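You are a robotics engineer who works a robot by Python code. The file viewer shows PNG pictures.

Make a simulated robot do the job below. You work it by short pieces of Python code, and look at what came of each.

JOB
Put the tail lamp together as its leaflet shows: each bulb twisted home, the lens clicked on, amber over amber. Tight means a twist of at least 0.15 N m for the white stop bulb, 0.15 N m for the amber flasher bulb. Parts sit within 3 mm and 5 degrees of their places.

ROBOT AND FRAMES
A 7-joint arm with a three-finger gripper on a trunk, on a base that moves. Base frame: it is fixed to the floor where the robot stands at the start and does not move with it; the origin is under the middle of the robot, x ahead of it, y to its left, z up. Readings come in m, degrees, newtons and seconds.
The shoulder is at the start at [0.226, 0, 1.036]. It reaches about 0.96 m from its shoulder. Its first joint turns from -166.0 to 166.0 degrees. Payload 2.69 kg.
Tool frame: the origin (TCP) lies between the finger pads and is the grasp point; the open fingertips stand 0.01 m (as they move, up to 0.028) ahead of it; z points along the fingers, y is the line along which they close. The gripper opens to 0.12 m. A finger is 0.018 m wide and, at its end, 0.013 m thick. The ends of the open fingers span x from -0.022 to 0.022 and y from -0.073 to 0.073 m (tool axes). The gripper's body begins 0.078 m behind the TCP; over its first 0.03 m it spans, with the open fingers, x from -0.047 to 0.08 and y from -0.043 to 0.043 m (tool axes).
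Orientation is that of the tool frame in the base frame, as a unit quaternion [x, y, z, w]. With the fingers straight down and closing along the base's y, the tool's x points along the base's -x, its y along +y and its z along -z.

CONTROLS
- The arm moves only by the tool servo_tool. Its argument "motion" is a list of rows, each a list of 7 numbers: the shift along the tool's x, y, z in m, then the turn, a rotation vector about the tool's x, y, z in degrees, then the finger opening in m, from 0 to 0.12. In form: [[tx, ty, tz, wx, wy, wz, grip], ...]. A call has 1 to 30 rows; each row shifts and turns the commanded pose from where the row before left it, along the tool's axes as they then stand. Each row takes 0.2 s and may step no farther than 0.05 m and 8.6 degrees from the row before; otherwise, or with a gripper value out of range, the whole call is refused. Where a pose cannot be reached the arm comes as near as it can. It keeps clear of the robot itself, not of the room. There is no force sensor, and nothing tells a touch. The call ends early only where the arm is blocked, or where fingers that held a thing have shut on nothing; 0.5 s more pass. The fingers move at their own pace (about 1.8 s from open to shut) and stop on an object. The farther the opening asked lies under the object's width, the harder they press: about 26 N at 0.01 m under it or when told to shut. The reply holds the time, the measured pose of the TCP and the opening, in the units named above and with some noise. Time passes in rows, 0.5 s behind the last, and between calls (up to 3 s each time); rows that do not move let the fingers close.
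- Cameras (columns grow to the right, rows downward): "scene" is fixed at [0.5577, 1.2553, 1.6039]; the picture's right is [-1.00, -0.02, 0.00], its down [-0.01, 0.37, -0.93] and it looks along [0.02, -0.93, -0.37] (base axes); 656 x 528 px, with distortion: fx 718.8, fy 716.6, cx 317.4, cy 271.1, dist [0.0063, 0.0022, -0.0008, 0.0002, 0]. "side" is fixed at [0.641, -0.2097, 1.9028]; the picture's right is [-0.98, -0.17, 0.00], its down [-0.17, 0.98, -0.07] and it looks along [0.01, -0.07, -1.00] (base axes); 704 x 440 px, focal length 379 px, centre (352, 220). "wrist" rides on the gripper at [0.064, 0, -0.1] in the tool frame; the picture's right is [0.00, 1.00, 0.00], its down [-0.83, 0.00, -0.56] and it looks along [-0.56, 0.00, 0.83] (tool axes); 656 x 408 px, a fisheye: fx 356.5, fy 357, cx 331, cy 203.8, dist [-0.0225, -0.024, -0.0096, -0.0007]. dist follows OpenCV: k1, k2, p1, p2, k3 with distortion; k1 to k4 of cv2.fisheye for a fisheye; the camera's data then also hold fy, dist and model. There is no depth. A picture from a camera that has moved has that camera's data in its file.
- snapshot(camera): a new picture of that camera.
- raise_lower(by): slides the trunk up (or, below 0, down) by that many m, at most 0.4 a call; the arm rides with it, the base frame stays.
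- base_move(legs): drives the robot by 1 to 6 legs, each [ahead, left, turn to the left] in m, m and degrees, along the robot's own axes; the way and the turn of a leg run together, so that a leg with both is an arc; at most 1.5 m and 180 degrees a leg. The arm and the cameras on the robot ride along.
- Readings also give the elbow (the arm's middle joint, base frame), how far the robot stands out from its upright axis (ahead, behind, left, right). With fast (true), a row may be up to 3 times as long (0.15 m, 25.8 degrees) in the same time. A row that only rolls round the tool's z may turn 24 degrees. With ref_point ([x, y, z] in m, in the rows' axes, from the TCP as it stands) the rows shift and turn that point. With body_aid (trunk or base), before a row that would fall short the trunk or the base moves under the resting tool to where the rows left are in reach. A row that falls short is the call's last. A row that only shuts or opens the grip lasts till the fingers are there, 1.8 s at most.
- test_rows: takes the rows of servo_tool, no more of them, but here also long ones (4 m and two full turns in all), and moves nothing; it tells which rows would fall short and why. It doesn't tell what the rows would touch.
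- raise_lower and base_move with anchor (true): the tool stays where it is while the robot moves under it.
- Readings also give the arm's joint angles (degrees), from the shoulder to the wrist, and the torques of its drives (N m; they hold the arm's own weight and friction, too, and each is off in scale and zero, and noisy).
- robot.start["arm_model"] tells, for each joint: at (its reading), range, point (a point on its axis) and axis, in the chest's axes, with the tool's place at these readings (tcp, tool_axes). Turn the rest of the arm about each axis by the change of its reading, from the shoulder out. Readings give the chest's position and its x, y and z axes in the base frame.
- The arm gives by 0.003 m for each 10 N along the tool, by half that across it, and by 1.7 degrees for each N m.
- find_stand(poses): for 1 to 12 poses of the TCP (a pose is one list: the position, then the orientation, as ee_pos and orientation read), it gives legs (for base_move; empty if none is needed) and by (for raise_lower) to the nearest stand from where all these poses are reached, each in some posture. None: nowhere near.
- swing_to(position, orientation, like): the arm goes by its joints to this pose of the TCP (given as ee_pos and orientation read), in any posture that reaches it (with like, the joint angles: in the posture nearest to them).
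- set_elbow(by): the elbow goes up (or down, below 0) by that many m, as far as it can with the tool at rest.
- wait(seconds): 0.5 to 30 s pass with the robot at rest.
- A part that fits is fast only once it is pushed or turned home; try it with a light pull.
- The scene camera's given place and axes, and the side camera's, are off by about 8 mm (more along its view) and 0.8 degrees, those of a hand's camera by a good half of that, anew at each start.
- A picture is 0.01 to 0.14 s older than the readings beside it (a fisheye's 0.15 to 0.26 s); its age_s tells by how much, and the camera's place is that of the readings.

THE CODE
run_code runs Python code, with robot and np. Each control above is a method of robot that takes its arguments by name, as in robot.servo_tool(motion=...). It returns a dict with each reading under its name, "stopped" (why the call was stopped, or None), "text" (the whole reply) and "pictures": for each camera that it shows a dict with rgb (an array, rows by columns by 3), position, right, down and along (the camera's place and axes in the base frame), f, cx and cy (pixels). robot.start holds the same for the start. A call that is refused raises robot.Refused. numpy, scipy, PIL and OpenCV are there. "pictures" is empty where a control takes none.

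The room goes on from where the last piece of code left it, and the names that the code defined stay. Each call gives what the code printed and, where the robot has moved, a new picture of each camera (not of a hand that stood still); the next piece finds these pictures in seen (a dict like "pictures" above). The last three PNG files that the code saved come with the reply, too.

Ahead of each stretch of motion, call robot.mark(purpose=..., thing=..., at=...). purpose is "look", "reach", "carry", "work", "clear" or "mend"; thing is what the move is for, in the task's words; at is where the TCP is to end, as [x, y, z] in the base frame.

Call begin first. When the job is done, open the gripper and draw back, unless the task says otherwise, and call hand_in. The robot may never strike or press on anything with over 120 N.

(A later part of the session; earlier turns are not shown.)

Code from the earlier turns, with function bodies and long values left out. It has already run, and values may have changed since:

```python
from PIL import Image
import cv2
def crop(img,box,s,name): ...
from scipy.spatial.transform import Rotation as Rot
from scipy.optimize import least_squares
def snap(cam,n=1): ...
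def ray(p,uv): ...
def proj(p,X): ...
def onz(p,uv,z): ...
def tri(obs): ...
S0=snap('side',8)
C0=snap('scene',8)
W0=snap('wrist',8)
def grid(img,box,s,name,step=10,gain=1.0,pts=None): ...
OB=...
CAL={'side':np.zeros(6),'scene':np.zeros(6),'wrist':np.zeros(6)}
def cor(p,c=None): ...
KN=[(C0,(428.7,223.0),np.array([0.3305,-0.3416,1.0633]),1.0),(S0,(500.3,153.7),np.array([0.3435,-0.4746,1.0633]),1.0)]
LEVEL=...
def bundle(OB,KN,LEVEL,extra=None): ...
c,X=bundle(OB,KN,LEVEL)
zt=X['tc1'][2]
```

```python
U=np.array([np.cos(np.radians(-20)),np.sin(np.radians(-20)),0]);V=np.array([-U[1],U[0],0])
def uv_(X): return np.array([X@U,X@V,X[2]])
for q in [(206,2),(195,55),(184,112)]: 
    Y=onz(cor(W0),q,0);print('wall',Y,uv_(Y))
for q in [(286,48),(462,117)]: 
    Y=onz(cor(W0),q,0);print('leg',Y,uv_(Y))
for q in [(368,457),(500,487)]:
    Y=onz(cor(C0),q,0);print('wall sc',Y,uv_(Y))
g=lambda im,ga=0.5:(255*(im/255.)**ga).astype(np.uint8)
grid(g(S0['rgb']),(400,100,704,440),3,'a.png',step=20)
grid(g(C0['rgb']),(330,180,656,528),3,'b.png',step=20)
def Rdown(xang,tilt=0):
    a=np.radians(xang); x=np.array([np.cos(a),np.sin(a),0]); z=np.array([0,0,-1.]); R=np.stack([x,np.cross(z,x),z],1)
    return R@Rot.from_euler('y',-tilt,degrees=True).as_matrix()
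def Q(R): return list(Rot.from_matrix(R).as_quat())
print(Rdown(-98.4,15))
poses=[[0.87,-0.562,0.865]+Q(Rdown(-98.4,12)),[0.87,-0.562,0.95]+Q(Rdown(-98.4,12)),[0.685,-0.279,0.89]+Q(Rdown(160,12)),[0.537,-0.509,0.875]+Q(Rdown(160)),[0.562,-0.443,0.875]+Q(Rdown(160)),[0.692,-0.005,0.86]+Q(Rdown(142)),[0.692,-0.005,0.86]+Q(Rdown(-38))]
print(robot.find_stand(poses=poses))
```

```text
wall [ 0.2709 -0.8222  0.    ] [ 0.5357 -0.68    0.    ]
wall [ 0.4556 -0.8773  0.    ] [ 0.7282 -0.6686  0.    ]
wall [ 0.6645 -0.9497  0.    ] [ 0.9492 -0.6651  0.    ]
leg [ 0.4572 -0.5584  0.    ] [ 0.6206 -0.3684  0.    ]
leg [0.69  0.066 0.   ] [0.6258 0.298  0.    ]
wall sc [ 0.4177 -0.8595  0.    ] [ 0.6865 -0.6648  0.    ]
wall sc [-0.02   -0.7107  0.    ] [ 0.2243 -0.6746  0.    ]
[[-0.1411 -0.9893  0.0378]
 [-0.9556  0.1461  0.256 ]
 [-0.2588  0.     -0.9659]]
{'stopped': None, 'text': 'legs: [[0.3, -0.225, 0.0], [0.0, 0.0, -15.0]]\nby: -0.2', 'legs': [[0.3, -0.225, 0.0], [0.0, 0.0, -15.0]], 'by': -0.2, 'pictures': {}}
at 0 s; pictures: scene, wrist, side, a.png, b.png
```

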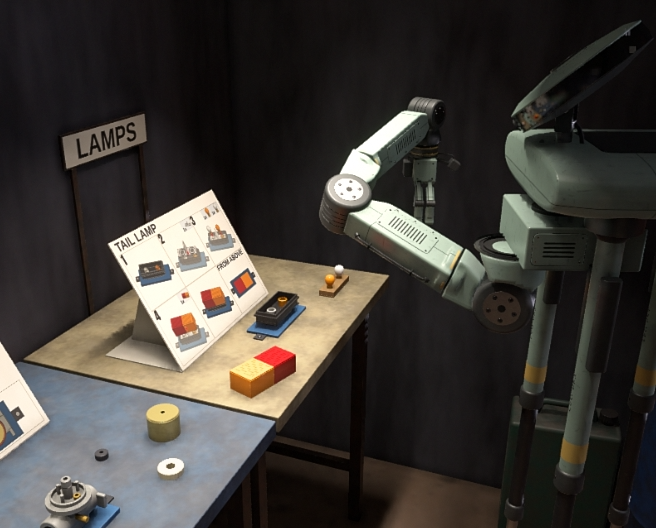

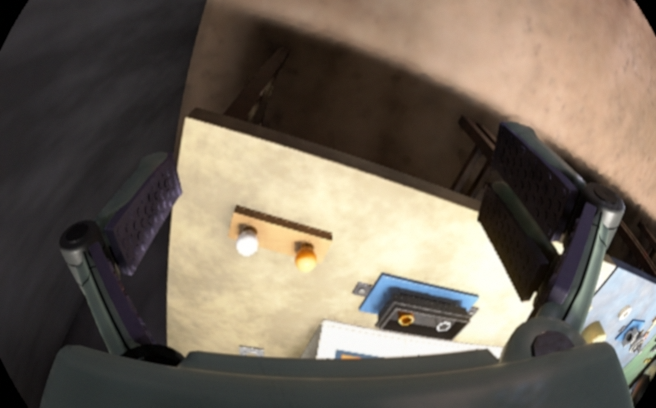

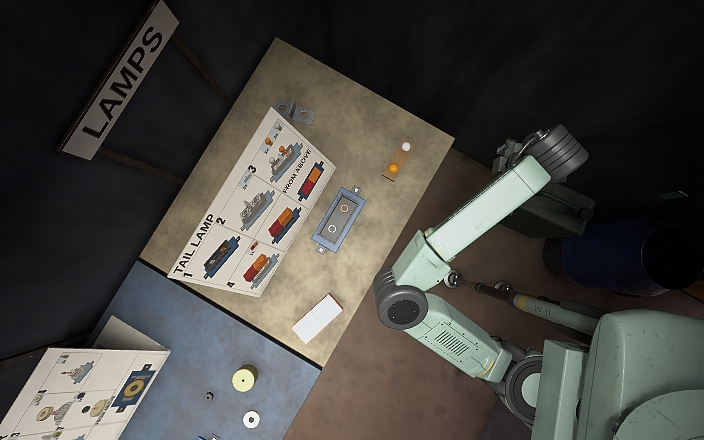

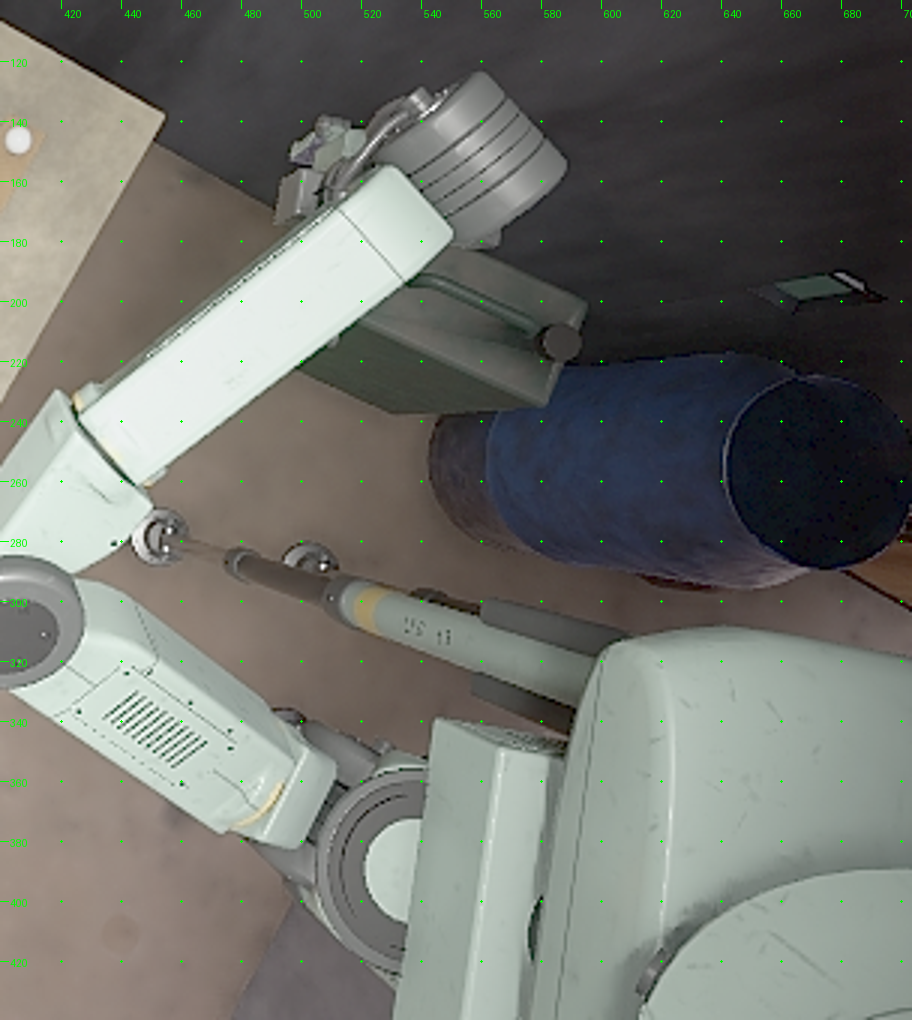

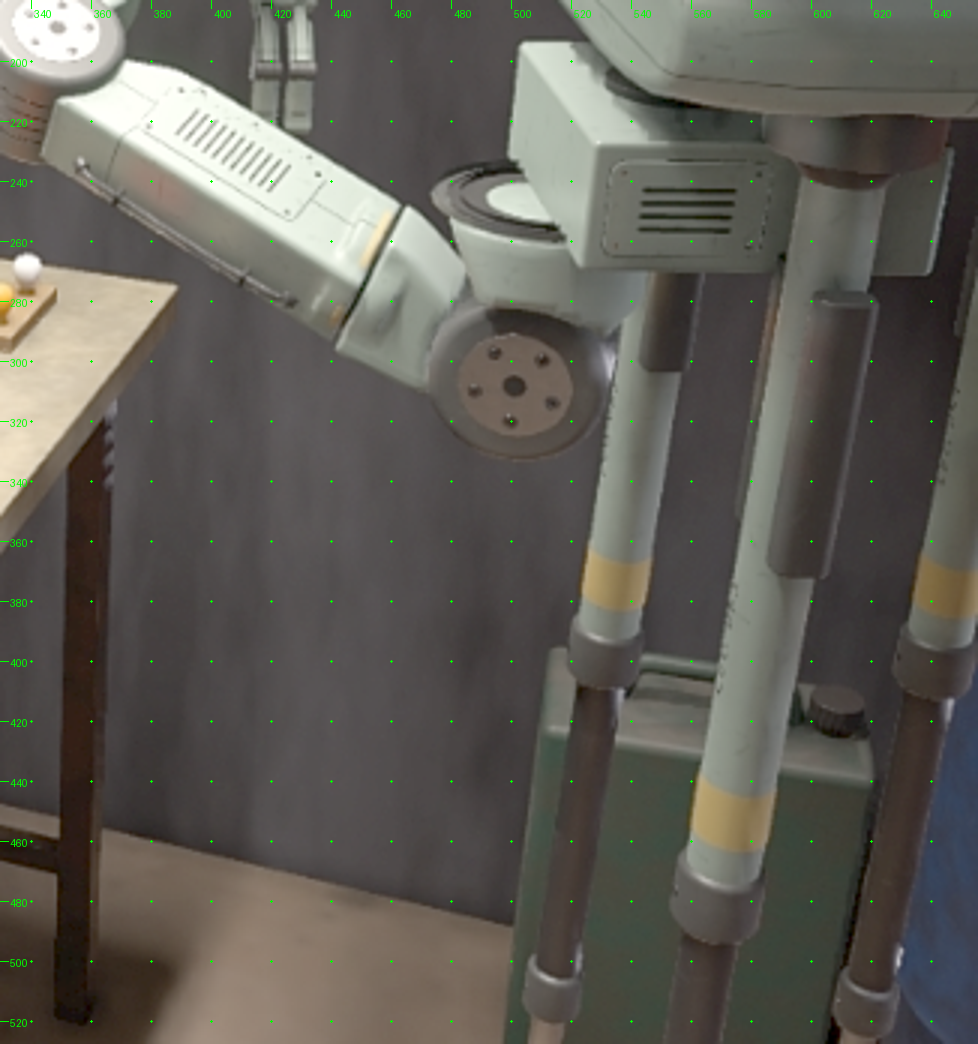

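```python
print('can',uv_(onz(cor(S0),(530,237),0)),uv_(onz(cor(S0),(498,220),0)),'foot',onz(cor(S0),(452,278),0.03),onz(cor(S0),(503,288),0.03))
AM=robot.start['arm_model']
q0=np.array(AM['at']);PT=np.array(AM['point']);AX=np.array(AM['axis']);AX/=np.linalg.norm(AX,axis=1)[:,None];RG=np.array(AM['range'])
def fk(q,cp,cR):
    R=np.eye(3);t=np.zeros(3);pts=[];axs=[]
    for i in range(7):
        pts.append(R@PT[i]+t);axs.append(R@AX[i])
        Ri=Rot.from_rotvec(AX[i]*np.radians(q[i]-q0[i])).as_matrix()
        t=t+R@(PT[i]-Ri@PT[i]);R=R@Ri
    p=R@np.array(AM['tcp'])+t;Rt=R@np.array(AM['tool_axes']).T
    return cp+cR@p,cR@Rt,cp+np.array(pts)@cR.T,np.array(axs)@cR.T
def jac(q,cp,cR):
    p,R,pts,axs=fk(q,cp,cR); return np.r_[np.cross(axs,p-pts).T,axs.T]
def ik(q,p1,R1,cp,cR,n=20):
    q=np.array(q,float);p0,R0,_,_=fk(q,cp,cR);rv=Rot.from_matrix(R1@R0.T).as_rotvec()
    for s in np.linspace(0,1,n+1)[1:]:
        pt=p0+(np.array(p1)-p0)*s;Rt=Rot.from_rotvec(rv*s).as_matrix()@R0
        for k in range(8):
            p,R,_,_=fk(q,cp,cR);e=np.r_[pt-p,Rot.from_matrix(Rt@R.T).as_rotvec()]
            if np.abs(e).max()<1e-4:break
            m=np.minimum(q-RG[:,0],RG[:,1]-q);W=np.diag(np.clip(m/25,0.02,1))
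            J=jac(q,cp,cR);q=np.clip(q+np.degrees(W@J.T@np.linalg.solve(J@W@J.T+1e-6*np.eye(6),e)),RG[:,0],RG[:,1])
    return q,np.abs(e).max()
for cu,cv_,h in [(0.16,-0.09,-15),(0.16,-0.03,-20)]:
    cR=Rot.from_euler('z',h,degrees=True).as_matrix();b=cu*U+cv_*V;cp=b+cR@np.array([0.126,0,1.036]);print('base',b,h,'tool',uv_(fk(q0,cp,cR)[0]))
    q=q0
    for nm,p,R in [('reflup',[0.87,-0.562,0.96],Rdown(261.6,10)),('refl',[0.87,-0.562,0.87],Rdown(261.6,10)),('mid',[0.66,-0.48,0.97],Rdown(220,10)),('hous',[0.685,-0.279,0.9],Rdown(160,10)),('bW',[0.537,-0.509,0.88],Rdown(230)),('sW',[0.696,-0.249,0.9],Rdown(230)),('sW2',[0.696,-0.249,0.9],Rdown(110)),('bA',[0.562,-0.443,0.88],Rdown(270)),('sA',[0.674,-0.309,0.9],Rdown(370)),('sA2',[0.674,-0.309,0.9],Rdown(250)),('lens',[0.692,-0.005,0.86],Rdown(232.8)),('lens2',[0.685,-0.279,0.9],Rdown(70))]:
        q,e=ik(q,p,R,cp,cR);print(nm,q.round(0),round(e,4),'elbow',uv_(fk(q,cp,cR)[2][3]).round(3),'wrist',uv_(fk(q,cp,cR)[2][5]).round(3))
def rect(p,o,a,b,na,nb):
    A,B=np.meshgrid(np.linspace(0,1,na),np.linspace(0,1,nb));G=o+A[...,None]*a+B[...,None]*b
    m=proj(cor(p),G.reshape(-1,3)).reshape(nb,na,2).astype(np.float32)
    return cv2.remap(p['rgb'],m[...,0],m[...,1],cv2.INTER_CUBIC)
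Image.fromarray(rect(C0,X['lf4'],X['lf3']-X['lf4'],X['lf2']-X['lf4'],1050,750)).save('a.png')
Image.fromarray(rect(S0,X['lf4'],X['lf3']-X['lf4'],X['lf2']-X['lf4'],1050,750)).save('b.png')
```

```text
can [-0.0855 -0.473   0.    ] [ 0.0948 -0.4671  0.    ] foot [ 0.1198 -0.1453  0.03  ] [-0.1341 -0.1415  0.03  ]
base [ 0.1196 -0.1393  0.    ] -15 tool [ 0.5385 -0.4728  1.0736]
reflup [ -3. 104.  88.  50.  87. 108.  37.] 0.0 elbow [ 0.736 -0.055  1.122] wrist [ 1.018 -0.271  1.192]
refl [ -6.  96.  89.  57.  91. 103.  33.] 0.0 elbow [ 0.743 -0.037  1.073] wrist [ 1.018 -0.271  1.102]
mid [-28. 104.  73. 113.  76. 107.  37.] 0.0 elbow [0.696 0.088 1.133] wrist [ 0.764 -0.261  1.202]
hous [-68.  83.  69. 137.  88. 105. 118.] 0.0 elbow [0.524 0.262 1.003] wrist [ 0.698 -0.028  1.132]
bW [-21.  91.  77. 128.  81. 100.   7.] 0.0 elbow [0.723 0.058 1.048] wrist [ 0.679 -0.295  1.115]
sW [-69.  86.  71. 129.  81. 107.  55.] 0.0 elbow [0.517 0.267 1.024] wrist [0.739 0.004 1.135]
sW2 [-66.  79.  67. 129.  84. 115. 172.] 0.0248 elbow [0.531 0.256 0.981] wrist [0.739 0.004 1.135]
bA [-32.  81.  71. 135.  83. 109. -28.] 0.0 elbow [0.692 0.115 0.991] wrist [ 0.68  -0.224  1.115]
sA [-59.  84.  69. 130.  81. 110. -97.] 0.0 elbow [0.575 0.237 1.009] wrist [ 0.739 -0.06   1.135]
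sA2 [-58.  81.  68. 130.  82. 112.  23.] 0.0 elbow [0.579 0.233 0.996] wrist [ 0.739 -0.06   1.135]
lens [-101.   75.   72.  123.   93.  113.   93.] 0.0 elbow [0.321 0.277 0.955] wrist [0.652 0.232 1.095]
lens2 [-60.  76.  65. 129.  84. 115. 172.] 0.6182 elbow [0.565 0.235 0.961] wrist [ 0.744 -0.027  1.136]
base [ 0.1401 -0.0829  0.    ] -20 tool [ 0.5037 -0.4443  1.0736]
reflup [ -2. 104.  89.  44.  87. 108.  37.] 0.0 elbow [ 0.737 -0.054  1.122] wrist [ 1.018 -0.271  1.192]
refl [ -5.  96.  90.  51.  91. 103.  33.] 0.0 elbow [ 0.746 -0.034  1.074] wrist [ 1.018 -0.271  1.102]
mid [-26. 105.  75. 110.  77. 107.  34.] 0.0 elbow [0.712 0.091 1.135] wrist [ 0.764 -0.261  1.202]
hous [-66.  84.  69. 138.  88. 105. 111.] 0.0 elbow [0.562 0.285 1.012] wrist [ 0.698 -0.028  1.132]
bW [-19.  91.  78. 124.  82. 100.   5.] 0.0 elbow [0.737 0.056 1.051] wrist [ 0.679 -0.295  1.115]
sW [-68.  87.  71. 130.  80. 107.  48.] 0.0 elbow [0.55  0.292 1.027] wrist [0.739 0.004 1.135]
sW2 [-67.  83.  69. 130.  82. 111. 167.] 0.0 elbow [0.557 0.287 1.004] wrist [0.739 0.004 1.135]
bA [-33.  94.  78. 131.  79.  96. -30.] 0.0 elbow [0.707 0.134 1.069] wrist [ 0.68  -0.224  1.115]
sA [ -62.   99.   77.  130.   74.   94. -100.] 0.0001 elbow [0.584 0.265 1.102] wrist [ 0.739 -0.06   1.135]
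sA2 [-59.  90.  73. 130.  79. 103.  18.] 0.0 elbow [0.6   0.262 1.046] wrist [ 0.739 -0.06   1.135]
lens [-106.   80.   75.  128.   88.  108.   86.] 0.0 elbow [0.319 0.322 0.985] wrist [0.652 0.232 1.095]
lens2 [-59.  76.  65. 130.  84. 115. 172.] 0.4986 elbow [0.596 0.255 0.963] wrist [ 0.742 -0.027  1.136]
at 0 s; pictures: a.png, b.png
```

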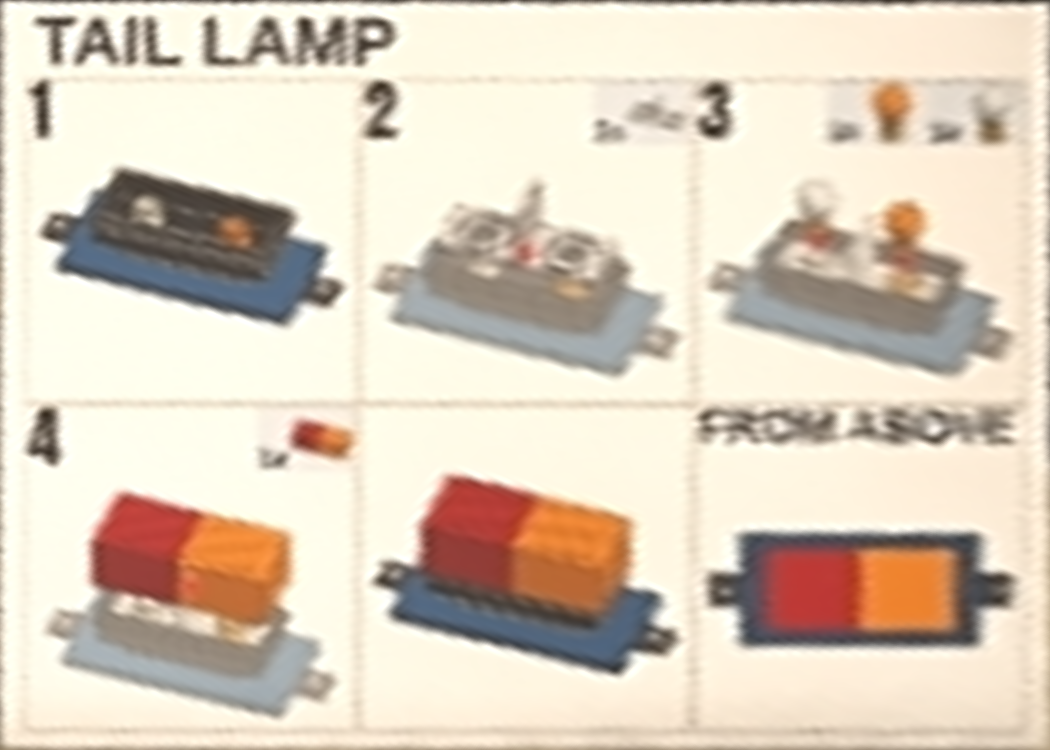

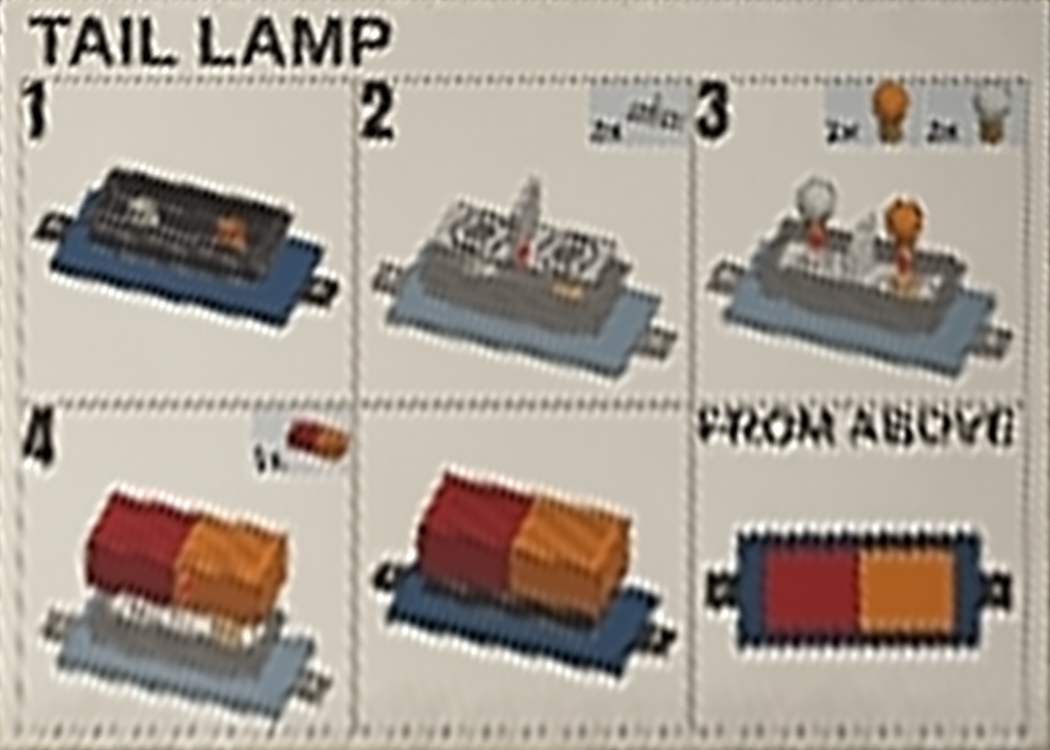

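```python
ST={}
def show(r):
    ST['r']=r;R=Rot.from_quat(r['orientation']).as_matrix()
    print('t',r['time'],'stopped',r['stopped'],'pos',r['ee_pos'],'head',round(np.degrees(np.arctan2(R[1,1],R[0,1]))+90,2)%360,'z',R[:,2].round(3),'w',r['width'])
    print('  q',r['joint angles'],'tq',r['joint torques'],'elbow',r['elbow'],'trunk',r['trunk travel left (down, up)'])
    return r
robot.mark(purpose='reach',thing='reflector',at=[0.87,-0.562,0.868])
r=show(robot.base_move(legs=[[0.145,-0.094,-18]]));print(r['text'])
```

```text
t 1.8 stopped None pos [0.3289, -0.6138, 1.0726] head 162.05 z [ 0.  0. -1.] w 0.12
  q [18.4, 110.4, 64.3, 101.6, 63.4, 109.2, 50.7] tq [0.15, 12.14, -12.03, -5.01, -0.22, -0.06, -0.06] elbow [0.5917, -0.4088, 1.1776] trunk [-0.613, 0.0]
time: 1.8
ee_pos: [0.3289, -0.6138, 1.0726]
orientation: [0.156, 0.988, 0.0, 0.0]
width: 0.12
joint angles: [18.4, 110.4, 64.3, 101.6, 63.4, 109.2, 50.7]
joint torques: [0.15, 12.14, -12.03, -5.01, -0.22, -0.06, -0.06]
elbow: [0.5917, -0.4088, 1.1776]
trunk travel left (down, up): [-0.613, 0.0]
robot x, y, heading: [0.1265, -0.1178, -17.7]
stands out: [0.604, 0.306, 0.306, 0.496]
chest position: [0.2489, -0.1534, 1.0367]
chest axes: [[0.9516, -0.3072, -0.0003], [0.3072, 0.9516, 0.0002], [0.0002, -0.0003, 1.0]]
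at 2 s; pictures: scene, wrist, side
```

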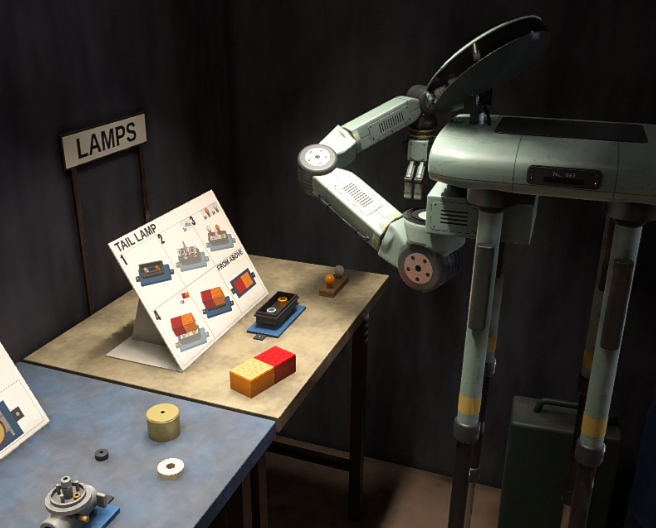

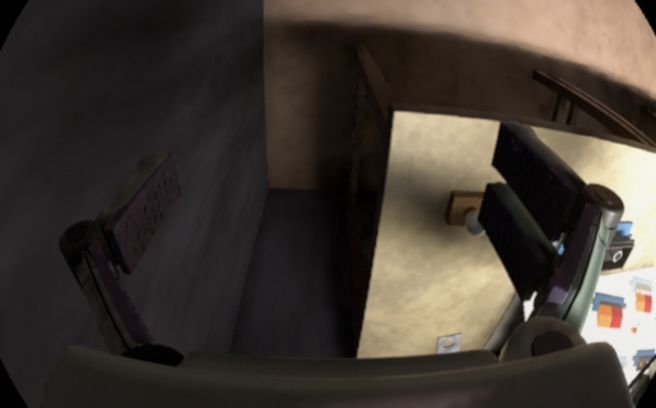

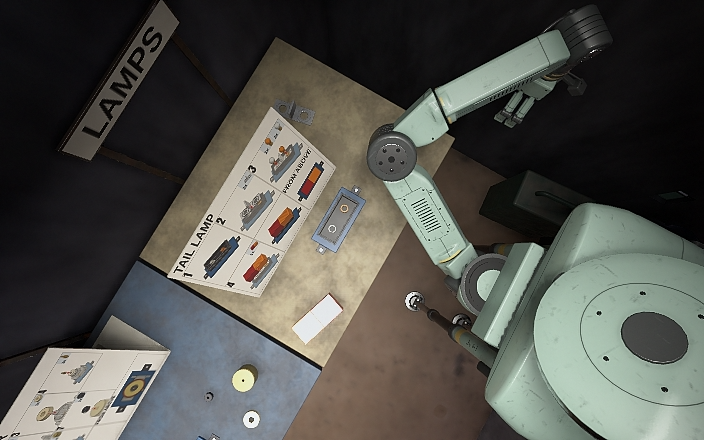

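```python
def snapc(cam,n=4):
    p=snap(cam,n);p['cam']=cam;r=ST['r'];p['ee']=np.array(r['ee_pos']);p['Ree']=Rot.from_quat(r['orientation']).as_matrix();return p
W1=snapc('wrist')
def chest():
    r=ST['r'];return np.array(r['chest position']),np.array(r['chest axes']).T
cp,cR=chest();print(fk(ST['r']['joint angles'],cp,cR)[0])
a_,b_=np.meshgrid(np.linspace(0,1,43),np.linspace(0,1,31));LF=(X['lf4']+a_[...,None]*(X['lf3']-X['lf4'])+b_[...,None]*(X['lf2']-X['lf4'])).reshape(-1,3)
def segd(a,b,Pn):
    t=np.clip((Pn-a)@(b-a)/((b-a)@(b-a)),0,1);return np.linalg.norm(Pn-a-t[:,None]*(b-a),axis=1).min()
def clr(q):
    cp,cR=chest();p,R,pts,_=fk(q,cp,cR);return np.round([segd(pts[3],pts[4],LF),segd(pts[4],pts[5],LF),segd(pts[5],p,LF)],3)
def ik3(p1,R1,j3,qi):
    cp,cR=chest()
    def f(q):
        p,R,_,_=fk(q,cp,cR);return np.r_[(p1-p)*100,Rot.from_matrix(R1@R.T).as_rotvec()*30,(q[2]-j3)*.02]
    return least_squares(f,qi,bounds=(RG[:,0],RG[:,1])).x
for tl in (0,5,10):
  for j3 in (90,60,45,30):
    for p in ([0.865,-0.585,0.95],[0.87,-0.562,0.868]):
        q=ik3(np.array(p),Rdown(261.6,tl),j3,[0,104,80,50,80,100,37]);print(tl,j3,p[2],q.round(0),clr(q),fk(q,cp,cR)[2][3][2].round(3))
```

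```text
[ 0.3289 -0.6144  1.074 ]
0 90 0.95 [ -8. 104.  90.  54.  78.  98.  34.] [0.139 0.082 0.108] 1.126
0 90 0.868 [-14.  97.  90.  63.  84.  93.  31.] [0.106 0.022 0.085] 1.08
0 60 0.95 [ -4.  90.  60.  54. 109. 114.  35.] [0.099 0.059 0.108] 1.052
0 60 0.868 [ -9.  80.  60.  63. 114. 111.  34.] [0.067 0.014 0.085] 0.989
0 45 0.95 [ -3.  88.  57.  54. 112. 115.  35.] [0.096 0.058 0.108] 1.045
0 45 0.868 [ -6.  76.  52.  63. 123. 115.  37.] [0.06  0.014 0.085] 0.969
0 30 0.95 [ -3.  88.  57.  54. 113. 115.  35.] [0.096 0.058 0.108] 1.045
0 30 0.868 [ -6.  76.  51.  63. 123. 115.  37.] [0.06  0.014 0.085] 0.968
5 90 0.95 [ -4. 104.  90.  49.  82. 103.  35.] [0.135 0.086 0.12 ] 1.122
5 90 0.868 [-10.  97.  90.  59.  87.  98.  32.] [0.102 0.032 0.105] 1.078
5 60 0.95 [ -1.  92.  64.  49. 109. 115.  36.] [0.104 0.068 0.12 ] 1.065
5 60 0.868 [ -6.  80.  60.  59. 118. 114.  35.] [0.066 0.022 0.105] 0.994
5 45 0.95 [ -1.  92.  64.  49. 109. 115.  36.] [0.103 0.068 0.12 ] 1.065
5 45 0.868 [ -5.  79.  58.  59. 120. 115.  36.] [0.065 0.022 0.105] 0.989
5 30 0.95 [ -1.  92.  64.  49. 110. 115.  36.] [0.103 0.068 0.12 ] 1.065
5 30 0.868 [ -5.  79.  58.  59. 120. 115.  36.] [0.065 0.022 0.105] 0.989
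10 90 0.95 [  0. 103.  90.  44.  87. 107.  37.] [0.132 0.091 0.132] 1.118
10 90 0.868 [ -7.  96.  90.  55.  90. 102.  33.] [0.098 0.041 0.124] 1.075
10 60 0.95 [  1.  95.  71.  44. 106. 115.  38.] [0.111 0.08  0.132] 1.082
10 60 0.868 [ -4.  83.  64.  55. 117. 115.  36.] [0.069 0.032 0.124] 1.008
10 45 0.95 [  1.  95.  71.  44. 106. 115.  38.] [0.111 0.08  0.132] 1.082
10 45 0.868 [ -4.  83.  64.  55. 118. 115.  36.] [0.069 0.032 0.124] 1.008
10 30 0.95 [  1.  95.  71.  44. 106. 115.  38.] [0.111 0.08  0.132] 1.082
10 30 0.868 [ -4.  83.  64.  55. 118. 115.  36.] [0.069 0.032 0.124] 1.008
at 2 s; pictures: none, as the robot has not moved
```

```python
for tl in (0,6,10):
  for j3 in (115,130,145,160):
    for p in ([0.85,-0.595,0.96],[0.87,-0.562,0.868]):
        q=ik3(np.array(p),Rdown(261.6,tl),j3,[0,114,120,50,60,100,37]);print(tl,j3,p[2],q.round(0),clr(q),fk(q,cp,cR)[2][3][2].round(3))
```

```text
0 115 0.96 [ -4. 118. 115.  55.  54.  88.  37.] [0.186 0.119 0.118] 1.19
0 115 0.868 [-11. 111. 115.  63.  59.  79.  36.] [0.146 0.036 0.085] 1.153
0 130 0.96 [ -0. 123. 130.  55.  40.  83.  41.] [0.207 0.129 0.118] 1.215
0 130 0.868 [ -6. 118. 130.  63.  45.  73.  41.] [0.166 0.046 0.085] 1.185
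0 145 0.96 [  1. 124. 133.  55.  38.  82.  42.] [0.21  0.131 0.119] 1.218
0 145 0.868 [  0. 123. 145.  63.  31.  68.  47.] [0.182 0.055 0.085] 1.207
0 160 0.96 [  1. 124. 133.  55.  38.  82.  43.] [0.21  0.131 0.119] 1.218
0 160 0.868 [  1. 123. 147.  63.  29.  68.  48.] [0.184 0.056 0.085] 1.21
6 115 0.96 [ -0. 116. 115.  50.  58.  94.  37.] [0.177 0.125 0.132] 1.178
6 115 0.868 [ -7. 110. 115.  59.  63.  85.  35.] [0.138 0.049 0.109] 1.144
6 130 0.96 [  4. 121. 130.  50.  45.  89.  41.] [0.197 0.137 0.132] 1.201
6 130 0.868 [ -2. 116. 130.  59.  50.  79.  39.] [0.158 0.06  0.109] 1.174
6 145 0.96 [  8. 124. 143.  50.  35.  86.  44.] [0.211 0.145 0.133] 1.215
6 145 0.868 [  3. 121. 145.  59.  36.  75.  45.] [0.174 0.07  0.109] 1.195
6 160 0.96 [  8. 124. 144.  49.  34.  86.  45.] [0.211 0.145 0.133] 1.214
6 160 0.868 [  4. 121. 147.  59.  34.  74.  45.] [0.176 0.071 0.109] 1.197
10 115 0.96 [  3. 114. 115.  46.  62.  98.  38.] [0.171 0.129 0.141] 1.169
10 115 0.868 [ -4. 108. 115.  55.  66.  90.  35.] [0.133 0.057 0.124] 1.137
10 130 0.96 [  6. 119. 130.  46.  49.  94.  41.] [0.189 0.141 0.141] 1.19
10 130 0.868 [ -0. 114. 130.  55.  52.  83.  39.] [0.151 0.069 0.124] 1.165
10 145 0.96 [ 11. 122. 145.  46.  36.  90.  45.] [0.206 0.151 0.141] 1.205
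10 145 0.868 [  5. 119. 145.  55.  39.  79.  43.] [0.168 0.08  0.124] 1.185
10 160 0.96 [ 12. 123. 147.  46.  35.  90.  45.] [0.208 0.152 0.141] 1.206
10 160 0.868 [  6. 119. 147.  55.  37.  78.  44.] [0.169 0.081 0.124] 1.187
at 2 s; pictures: none, as the robot has not moved
```

```python
pH=np.array([0.855,-0.59,0.955]);RH=Rdown(261.6,10)
qH=ik3(pH,RH,134,[0,114,120,50,60,100,37]);qn=np.array(ST['r']['joint angles'])
ok=True
for s in np.linspace(0,1,11):
    q=qn+(qH-qn)*s;p=fk(q,cp,cR)[0];print(uv_(p).round(3),clr(q))
    ok&=clr(q).min()>0.12 and uv_(p)[1]>-0.52 and p[2]>0.94
print(ok,qH)
if ok:
    r=show(robot.swing_to(position=list(pH),orientation=Q(RH),like=list(qH)))
    W2=snapc('wrist');grid(W2['rgb'],(160,0,500,260),3.5,'a.png',step=20)
```

```text
[ 0.519 -0.465  1.074] [0.278 0.359 0.49 ]
[ 0.554 -0.476  1.051] [0.278 0.344 0.466]
[ 0.595 -0.482  1.027] [0.277 0.326 0.438]
[ 0.64  -0.482  1.004] [0.276 0.306 0.406]
[ 0.689 -0.474  0.983] [0.273 0.284 0.37 ]
[ 0.742 -0.459  0.964] [0.261 0.263 0.332]
[ 0.797 -0.436  0.95 ] [0.241 0.241 0.292]
[ 0.852 -0.404  0.94 ] [0.222 0.22  0.251]
[ 0.906 -0.364  0.938] [0.206 0.193 0.211]
[ 0.958 -0.316  0.942] [0.195 0.163 0.176]
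[ 1.005 -0.262  0.955] [0.191 0.137 0.136]
False [  6.8617 119.5217 134.      45.9373  45.6776  92.123   42.1884]
at 2 s; pictures: none, as the robot has not moved
```

```python
r=show(robot.swing_to(position=list(pH),orientation=Q(RH),like=list(qH)))
W2=snapc('wrist');grid(W2['rgb'],(200,20,460,220),4,'a.png',step=20)
```

```text
t 4.1 stopped None pos [0.8556, -0.5901, 0.9546] head 261.55 z [ 0.021  0.174 -0.985] w 0.12
  q [4.0, 115.3, 120.9, 44.8, 57.1, 96.5, 39.7] tq [-0.5, 20.1, -6.88, -7.3, 0.21, 0.22, -0.09] elbow [0.6443, -0.3385, 1.1736] trunk [-0.613, 0.0]
at 4 s; pictures: scene, wrist, side, a.png
```

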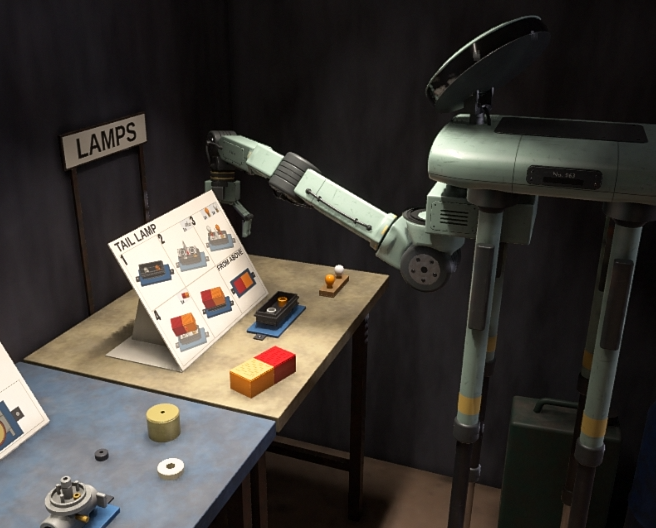

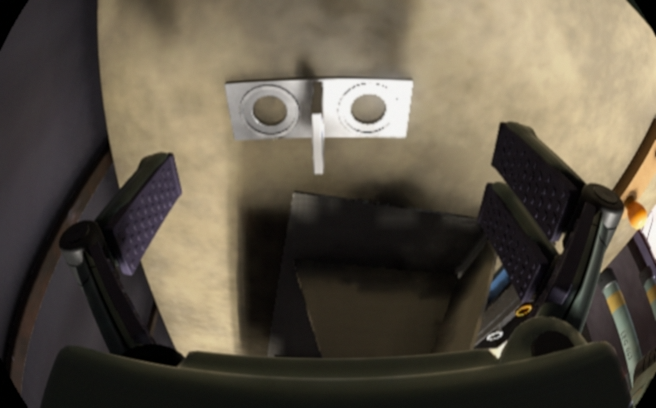

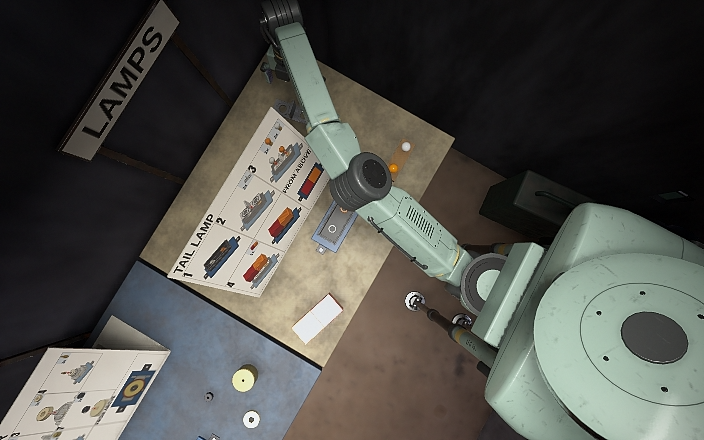

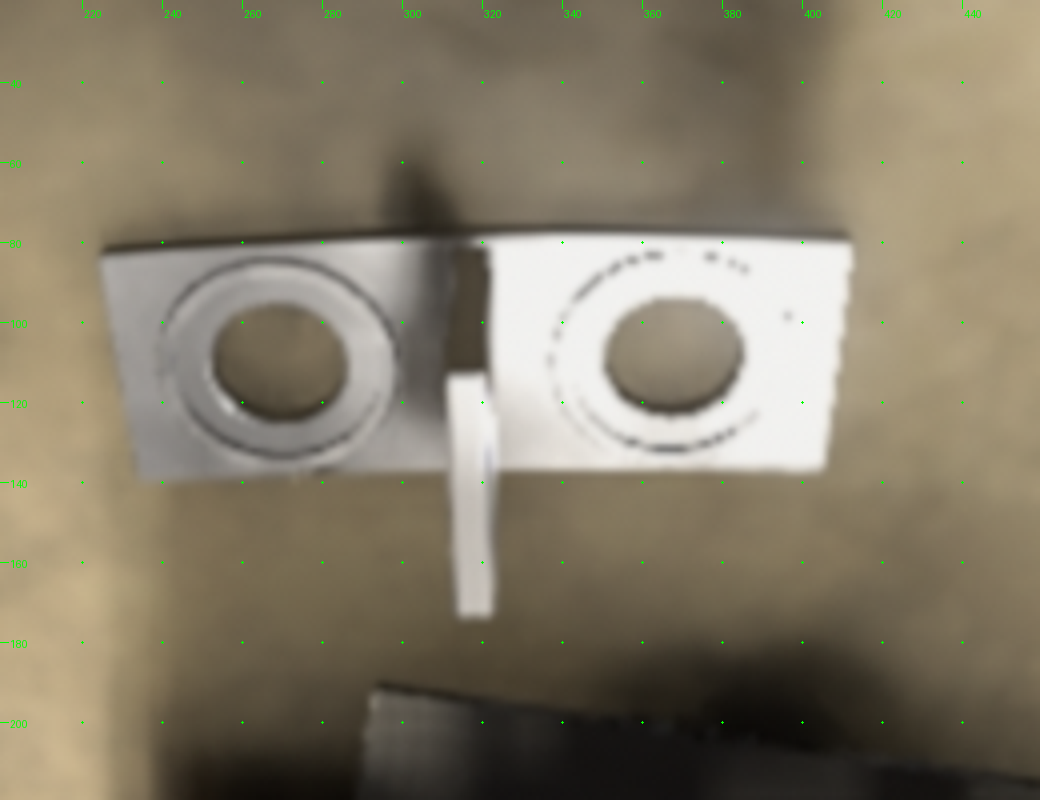

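```python
grid(W2['rgb'],(470,180,656,360),5,'a.png',step=20,gain=1.3)
grid(W1['rgb'],(380,95,656,360),4,'b.png',step=20)
```

```text
at 4 s; pictures: a.png, b.png
```

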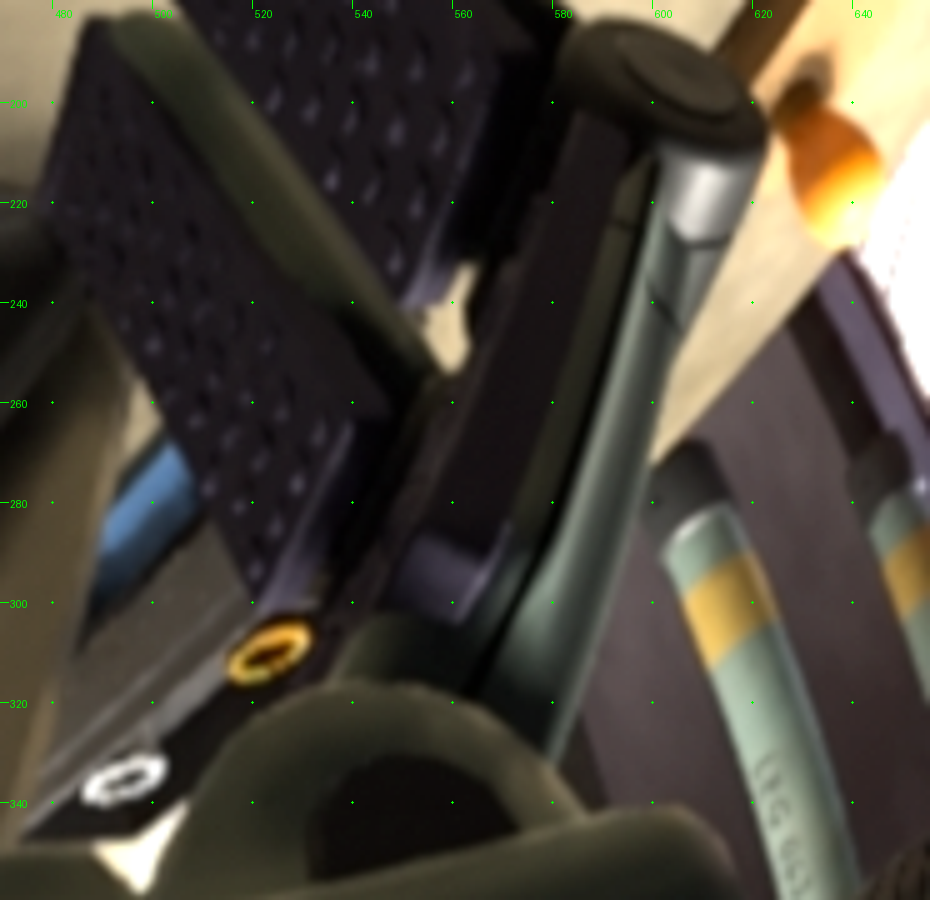

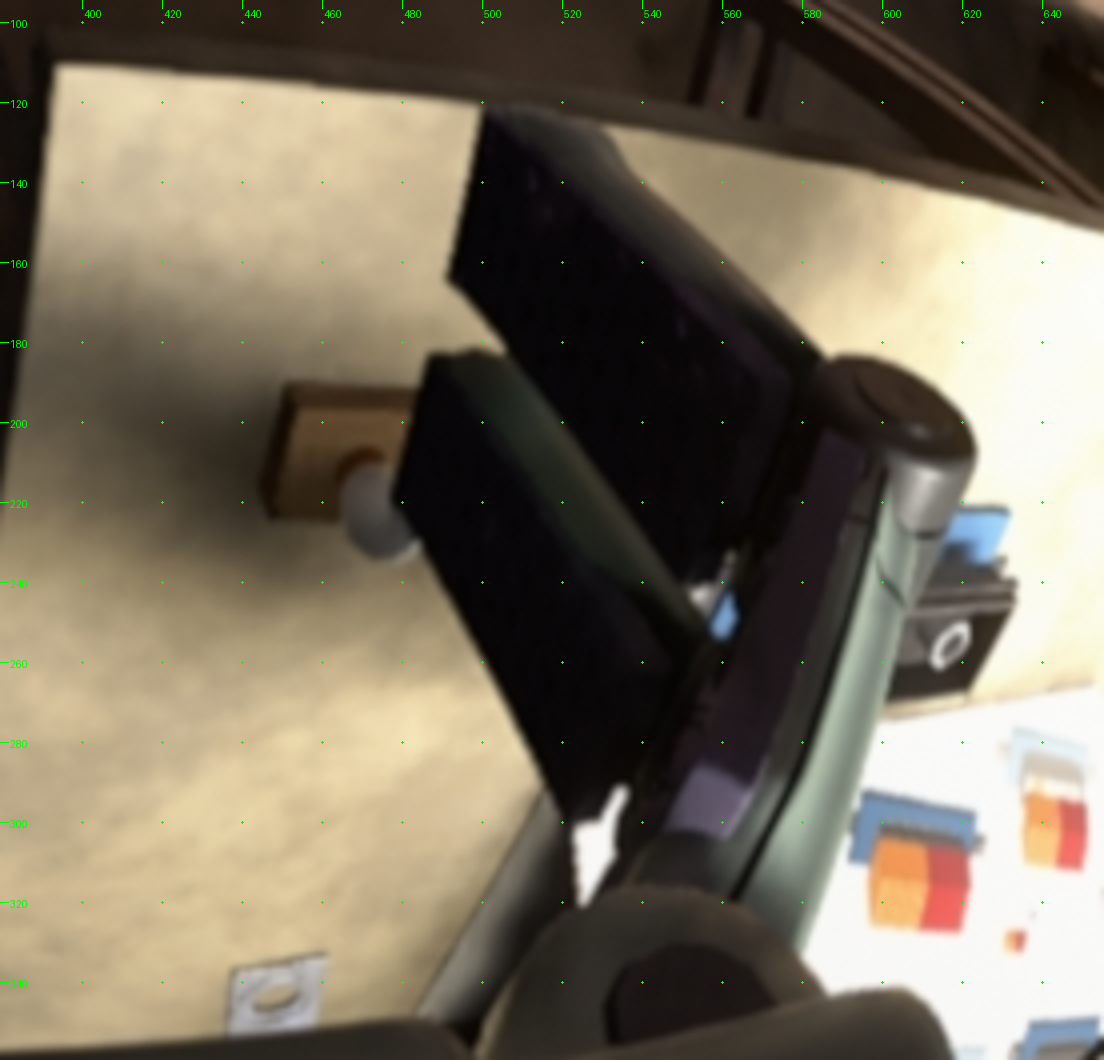

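```python
OB['sA'].append((W2,(523.3,309.8),1));OB['sW']+=[(W2,(494.3,335.3),1),(W1,(617,256),1)]
OB['bA'].append((W2,(637,217),1.5));OB['tc1'].append((W1,(393,110),1));OB['blWR'].append((W1,(632,222),1))
OB['rc1']=[(S0,(315.3,110.7)),(W0,(238.5,345.5),1),(W1,(437,337),1),(W2,(412.8,80.0),1)]
OB['rc2']=[(S0,(310,125.3)),(W0,(263,348.3),1),(W1,(461.5,333),1),(W2,(405.8,137.0),1)]
OB['rc3']=[(S0,(276.3,97.8)),(W2,(224.8,83.5),1)]
OB['rh1']=[(S0,(282.4,108.3)),(W2,(269.5,110),1)]
OB['rh2']=[(S0,(303.5,115.3)),(W2,(368,108.8),1),(W1,(448.5,344),1)]
OB['fin1']=[(S0,(293.3,99),1),(W2,(316.3,112.8),1)]
OB['fin2']=[(S0,(288.2,113.7),1),(W2,(318.3,174),1)]
LEVEL+=[['rc1','rc2','rc3','rh1','rh2'],['fin1','fin2']]
FP=[((0.022,0.06,0.01),(500,122)),((0.004,0.06,0.01),(491,164)),((-0.004,0.06,0.01),(487,183)),((-0.022,0.06,0.01),(478,219)),((0.009,-0.06,0.01),(173,153)),((-0.009,-0.06,0.01),(182,192))]
for W in (W1,W2):
    print(W['Ree'].T@(W['position']-W['ee']),W['Ree'].T@W['right'],W['Ree'].T@W['along'])
for t,uv in FP: print(proj(W2,W2['ee']+W2['Ree']@t),proj(cor(W2),W2['ee']+W2['Ree']@t),uv)
c,X=bundle(OB,KN,LEVEL); CAL.update(c)
for t,uv in FP: print(proj(cor(W2),W2['ee']+W2['Ree']@t),uv)
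```

```text
[ 0.0635 -0.0013 -0.0995] [0.0051 1.     0.0011] [-0.5548  0.0018  0.8319]
[ 0.0633 -0.0003 -0.0993] [ 0.0033  1.     -0.0003] [-0.5561  0.0021  0.8311]
[[500.3885 129.5514]] [[495.8558 128.1728]] (500, 122)
[[490.6534 173.548 ]] [[486.7593 171.0489]] (491, 164)
[[486.145  191.5855]] [[482.545  188.6645]] (487, 183)
[[475.973  228.5651]] [[473.0204 224.8778]] (478, 219)
[[168.8495 160.8685]] [[173.4322 159.9341]] (173, 153)
[[178.6872 201.5787]] [[182.9476 199.5847]] (182, 192)
cost 10.827059581310131 96
side [ 0.0039 -0.0003  0.0004] [ 0.0512  0.2366 -0.2564] sd [0.0045 0.0044 0.0031] [0.2467 0.2436 0.1741]
scene [ 0.0018 -0.0014 -0.0003] [-0.798   0.1348 -0.2522] sd [0.0049 0.0043 0.0054] [0.1586 0.1598 0.2982]
wrist [-0.0006 -0.0008 -0.004 ] [-0.2523  0.1012  0.3215] sd [0.0015 0.002  0.0021] [0.2143 0.1749 0.1234]
sA [ 0.6724 -0.3089  0.8776] [0.0012 0.001  0.0028] [[0.1, 0.1], [0.4, -0.1], [-0.1, 0.1], [-0.5, 0.3]]
sW [ 0.6948 -0.2484  0.8777] [0.0012 0.001  0.0029] [[0.1, 0.2], [0.0, 0.1], [-0.3, -0.2], [-0.3, 0.1], [0.4, 0.1]]
scrA [ 0.6499 -0.3698  0.8397] [0.0017 0.0011 0.003 ] [[0.1, -0.1], [0.0, 0.1]]
scrW [ 0.7175 -0.1868  0.8397] [0.0017 0.0019 0.003 ] [[0.1, -0.0], [-0.1, 0.1]]
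blAL [ 0.6917 -0.3717  0.8407] [0.0017 0.0012 0.0029] [[-0.1, 0.3], [-0.2, -0.0]]
blAR [ 0.617  -0.3444  0.8406] [0.0014 0.0011 0.0028] [[-0.1, 0.4], [0.5, 0.2], [-0.2, 0.3]]
blWR [ 0.6753 -0.1858  0.8407] [0.0015 0.0012 0.0028] [[-0.0, -0.1], [-0.2, 0.0], [-0.0, -0.5], [0.5, 0.5]]
blWL [ 0.7494 -0.2126  0.8406] [0.0017 0.0019 0.0029] [[0.3, 0.1], [-0.3, -0.2]]
bW [ 0.5358 -0.5085  0.8741] [0.0013 0.0012 0.0027] [[-0.0, -0.2], [0.2, 0.2], [0.0, 0.1]]
bA [ 0.5601 -0.4423  0.8741] [0.0012 0.001  0.0027] [[-0.1, -0.1], [0.1, -0.2], [0.1, -0.0], [-0.4, -0.2]]
tc1 [ 0.3964 -0.5694  0.8296] [0.0013 0.0012 0.0025] [[-0.2, -0.0], [-0.4, 0.5], [-0.1, -0.2], [0.1, -0.0]]
tc2 [0.6525 0.1305 0.8294] [0.0022 0.0024 0.0025] [[-0.5, 0.2], [0.3, -0.4]]
lRL [ 0.6729 -0.0758  0.877 ] [0.0017 0.0019 0.0026] [[0.1, -0.1], [-0.0, 0.1]]
lRR [ 0.6275 -0.04    0.877 ] [0.0017 0.0019 0.0026] [[-0.1, 0.0], [0.1, -0.0]]
lAR [0.7085 0.0664 0.877 ] [0.002  0.0021 0.0026] [[0.3, -0.0], [-0.2, 0.1]]
lAL [0.7539 0.0306 0.8769] [0.0019 0.0022 0.0026] [[-0.1, 0.1], [0.0, -0.2]]
lf1 [ 0.7172 -0.4248  0.8389] [0.0015 0.0013 0.0031] [[0.2, -0.1], [-0.0, 0.1], [0.1, 0.2]]
lf2 [ 0.8604 -0.0284  0.839 ] [0.002  0.0022 0.0031] [[0.0, -0.1], [-0.0, 0.2]]
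lf3 [ 0.8596 -0.4767  1.1004] [0.0018 0.0021 0.0037] [[0.1, 0.1], [-0.2, -0.3]]
lf4 [ 1.0035 -0.0804  1.1005] [0.0021 0.0023 0.0036] [[0.1, -0.1], [-0.1, 0.2]]
rc1 [ 0.8047 -0.5743  0.8369] [0.0012 0.0013 0.0031] [[0.0, 0.0], [0.6, -0.3], [0.5, 0.8], [0.1, -0.4]]
rc2 [ 0.8108 -0.5304  0.8369] [0.0012 0.0013 0.0031] [[0.4, -0.2], [0.8, 0.3], [0.2, 0.0], [-0.2, -0.2]]
rc3 [ 0.9236 -0.591   0.837 ] [0.0013 0.0014 0.0031] [[-0.6, 0.1], [0.3, -0.3]]
rh1 [ 0.8996 -0.5653  0.8369] [0.0012 0.0014 0.0031] [[-0.2, -0.3], [0.2, 0.2]]
rh2 [ 0.8354 -0.5559  0.8369] [0.0012 0.0013 0.0031] [[0.1, -0.3], [-0.1, 0.1], [0.1, -0.2]]
fin1 [ 0.8645 -0.581   0.8784] [0.0012 0.0017 0.0035] [[-0.2, 0.3], [0.0, -0.1]]
fin2 [ 0.8705 -0.5393  0.8784] [0.0012 0.0021 0.0035] [[-0.1, -0.3], [0.0, 0.1]]
[[496.1968 131.3867]] (500, 122)
[[486.9445 174.0107]] (491, 164)
[[482.6764 191.4955]] (487, 183)
[[473.0602 227.3979]] (478, 219)
[[173.7334 163.372 ]] (173, 153)
[[183.3549 202.8522]] (182, 192)
at 4 s; pictures: none, as the robot has not moved
```

```python
import io,contextlib
from scipy.interpolate import PchipInterpolator
def Wtool():
    p=dict(W2);p['position']=np.array([0.0635,-0.0003,-0.0995]);p['right']=np.array([0.004,1,0.]);p['along']=np.array([-0.5556,0.0022,0.8314]);p['down']=np.cross(p['along'],p['right']);return p
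WT=Wtool()
KN2=KN+[(WT,uv,np.array(t),3.0) for t,uv in FP]
with contextlib.redirect_stdout(io.StringIO()) as f_: c,X=bundle(OB,KN2,LEVEL)
CAL.update(c);print('\n'.join(l[:110] for l in f_.getvalue().split('\n') if l[:2] in('co','wr','sA','sW','fi','rh','tc','bW','bA')))
for z in (0.83,0.835):print(proj(cor(C0),np.r_[X['lAR'][:2],z]))
CMD={'p':pH.copy(),'h':261.6,'t':10.,'g':0.12}
def rows_for(wps,v=0.035,w=8.0,ease=True,nmin=1):
    # wps: list of (pos,heading,tilt,grip); one smooth path from the commanded pose
    K=np.array([np.r_[CMD['p'],CMD['h'],CMD['t'],CMD['g']]]+[np.r_[np.array(a,float),h,t,g] for a,h,t,g in wps])
    def cost(D): return np.maximum.reduce([np.linalg.norm(D[:,:3],axis=1)/v,np.hypot(D[:,3],D[:,4])/w,np.abs(D[:,5])/0.013,np.full(len(D),1e-6)])
    s=np.r_[0,np.cumsum(cost(np.diff(K,axis=0)))];F=PchipInterpolator(s,K)(np.linspace(0,s[-1],600))
    L=np.r_[0,np.cumsum(cost(np.diff(F,axis=0)))]
    n=max(nmin,int(np.ceil(L[-1]+(1.0 if ease else 0)-1e-3)))
    wt=np.ones(n)
    if ease and n>2: wt[0]=wt[-1]=.5
    ts=np.r_[0,np.cumsum(wt)]/wt.sum()*L[-1]
    G=np.stack([np.interp(ts,L,F[:,i]) for i in range(6)],1);rows=[]
    for a,b in zip(G[:-1],G[1:]):
        Ra=Rdown(a[3],a[4]);Rb=Rdown(b[3],b[4])
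        rows.append([float(x) for x in np.r_[Ra.T@(b[:3]-a[:3]),np.degrees(Rot.from_matrix(Ra.T@Rb).as_rotvec()),np.clip(b[5],0,.12)]])
    return rows,K[-1]
def go(wps,test=True,**kw):
    rows,e=rows_for(wps,**kw)
    if test:
        t=robot.test_rows(motion=rows);print(len(rows),'rows:',t['text'][:300])
        if test=='only':return t
    r=show(robot.servo_tool(motion=rows));CMD.update(p=e[:3].copy(),h=e[3],t=e[4],g=e[5])
    print('  err mm',(np.array(r['ee_pos'])-e[:3])*1000,'deg',np.degrees(Rot.from_matrix(Rot.from_quat(r['orientation']).as_matrix()@Rdown(e[3],e[4]).T).as_rotvec()).round(2));return r
rc=(X['rh1']+X['rh2'])/2;d=X['rh1']-X['rh2'];d2=X['rc3']-X['rc1'];hR=270+np.degrees((np.arctan2(d[1],d[0])+2*np.arctan2(d2[1],d2[0]))/3);print(rc,hR)
pG=np.r_[rc[:2],X['fin1'][2]-0.008]-0.021*Rdown(hR,10)[:,2];print(pG)
q,e=ik(ST['r']['joint angles'],pG,Rdown(hR,10),*chest());print(q,clr(q))
if clr(q).min()>0.065:
    r=go([(pG+[-.002,-.004,0.035],hR,10,0.06),(pG,hR,10,0.024)],v=0.02)
    W3=snapc('wrist');grid(W3['rgb'],(160,60,500,320),3,'a.png',step=20)
```

```text
cost 17.27011467298562 108
wrist [-0.0022  0.003  -0.0027] [-0.1146  0.4197  0.1855] sd [0.0008 0.0007 0.0011] [0.1949 0.1282 0.1125]
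sA [ 0.673  -0.3081  0.8796] [0.0011 0.0009 0.0016] [[0.1, 0.0], [0.4, -0.2], [-0.1, 0.0], [-0.7, 0.3]]
sW [ 0.6952 -0.2478  0.8796] [0.0011 0.001  0.0016] [[0.2, 0.1], [0.0, -0.0], [-0.3, -0.2], [-0.7, 0.3], [0.6,
bW [ 0.5375 -0.5071  0.8763] [0.0011 0.001  0.0015] [[-0.0, -0.2], [0.1, 0.1], [0.0, 0.0]]
bA [ 0.5614 -0.4413  0.8762] [0.0011 0.0008 0.0015] [[-0.0, -0.1], [0.0, -0.3], [0.1, -0.1], [-0.7, -0.2]]
tc1 [ 0.3994 -0.5691  0.8309] [0.001  0.0011 0.0017] [[-0.4, -0.3], [-0.8, 0.6], [-0.5, -0.6], [1.2, 0.2]]
tc2 [0.6522 0.1305 0.8308] [0.0021 0.0023 0.0017] [[-0.6, 0.2], [0.3, -0.3]]
rh1 [ 0.9005 -0.5625  0.8388] [0.0009 0.0012 0.002 ] [[-0.2, -0.2], [0.1, 0.1]]
rh2 [ 0.8364 -0.5535  0.8389] [0.0008 0.0011 0.002 ] [[0.1, -0.2], [-0.1, -0.1], [0.7, -0.1]]
fin1 [ 0.8656 -0.5783  0.8807] [0.0008 0.0015 0.0026] [[-0.3, 0.3], [0.0, -0.1]]
fin2 [ 0.8714 -0.5369  0.8807] [0.0008 0.002  0.0026] [[-0.1, -0.3], [0.0, 0.1]]
[[251.1186 402.138 ]]
[[251.0365 399.9473]]
[ 0.8684 -0.558   0.8388] 262.2035937478684
[ 0.8679 -0.5616  0.8934]
[ -2.2707 113.6839 122.095   54.9541  57.9641  88.3177  36.8401] [0.154 0.075 0.119]
9 rows: every row is in reach
t 6.4 stopped None pos [0.8688, -0.5626, 0.8928] head 262.19 z [ 0.023  0.173 -0.985] w 0.0236
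  q [-2.8, 112.2, 118.7, 54.4, 61.2, 90.0, 36.3] tq [0.02, 19.43, -8.77, -6.37, 0.16, 0.09, -0.16] elbow [0.6654, -0.3025, 1.1576] trunk [-0.613, 0.0]
  err mm [ 0.8581 -0.9762 -0.5895] deg [ 0.08  0.03 -0.01]
at 6 s; pictures: scene, wrist, side, a.png
```

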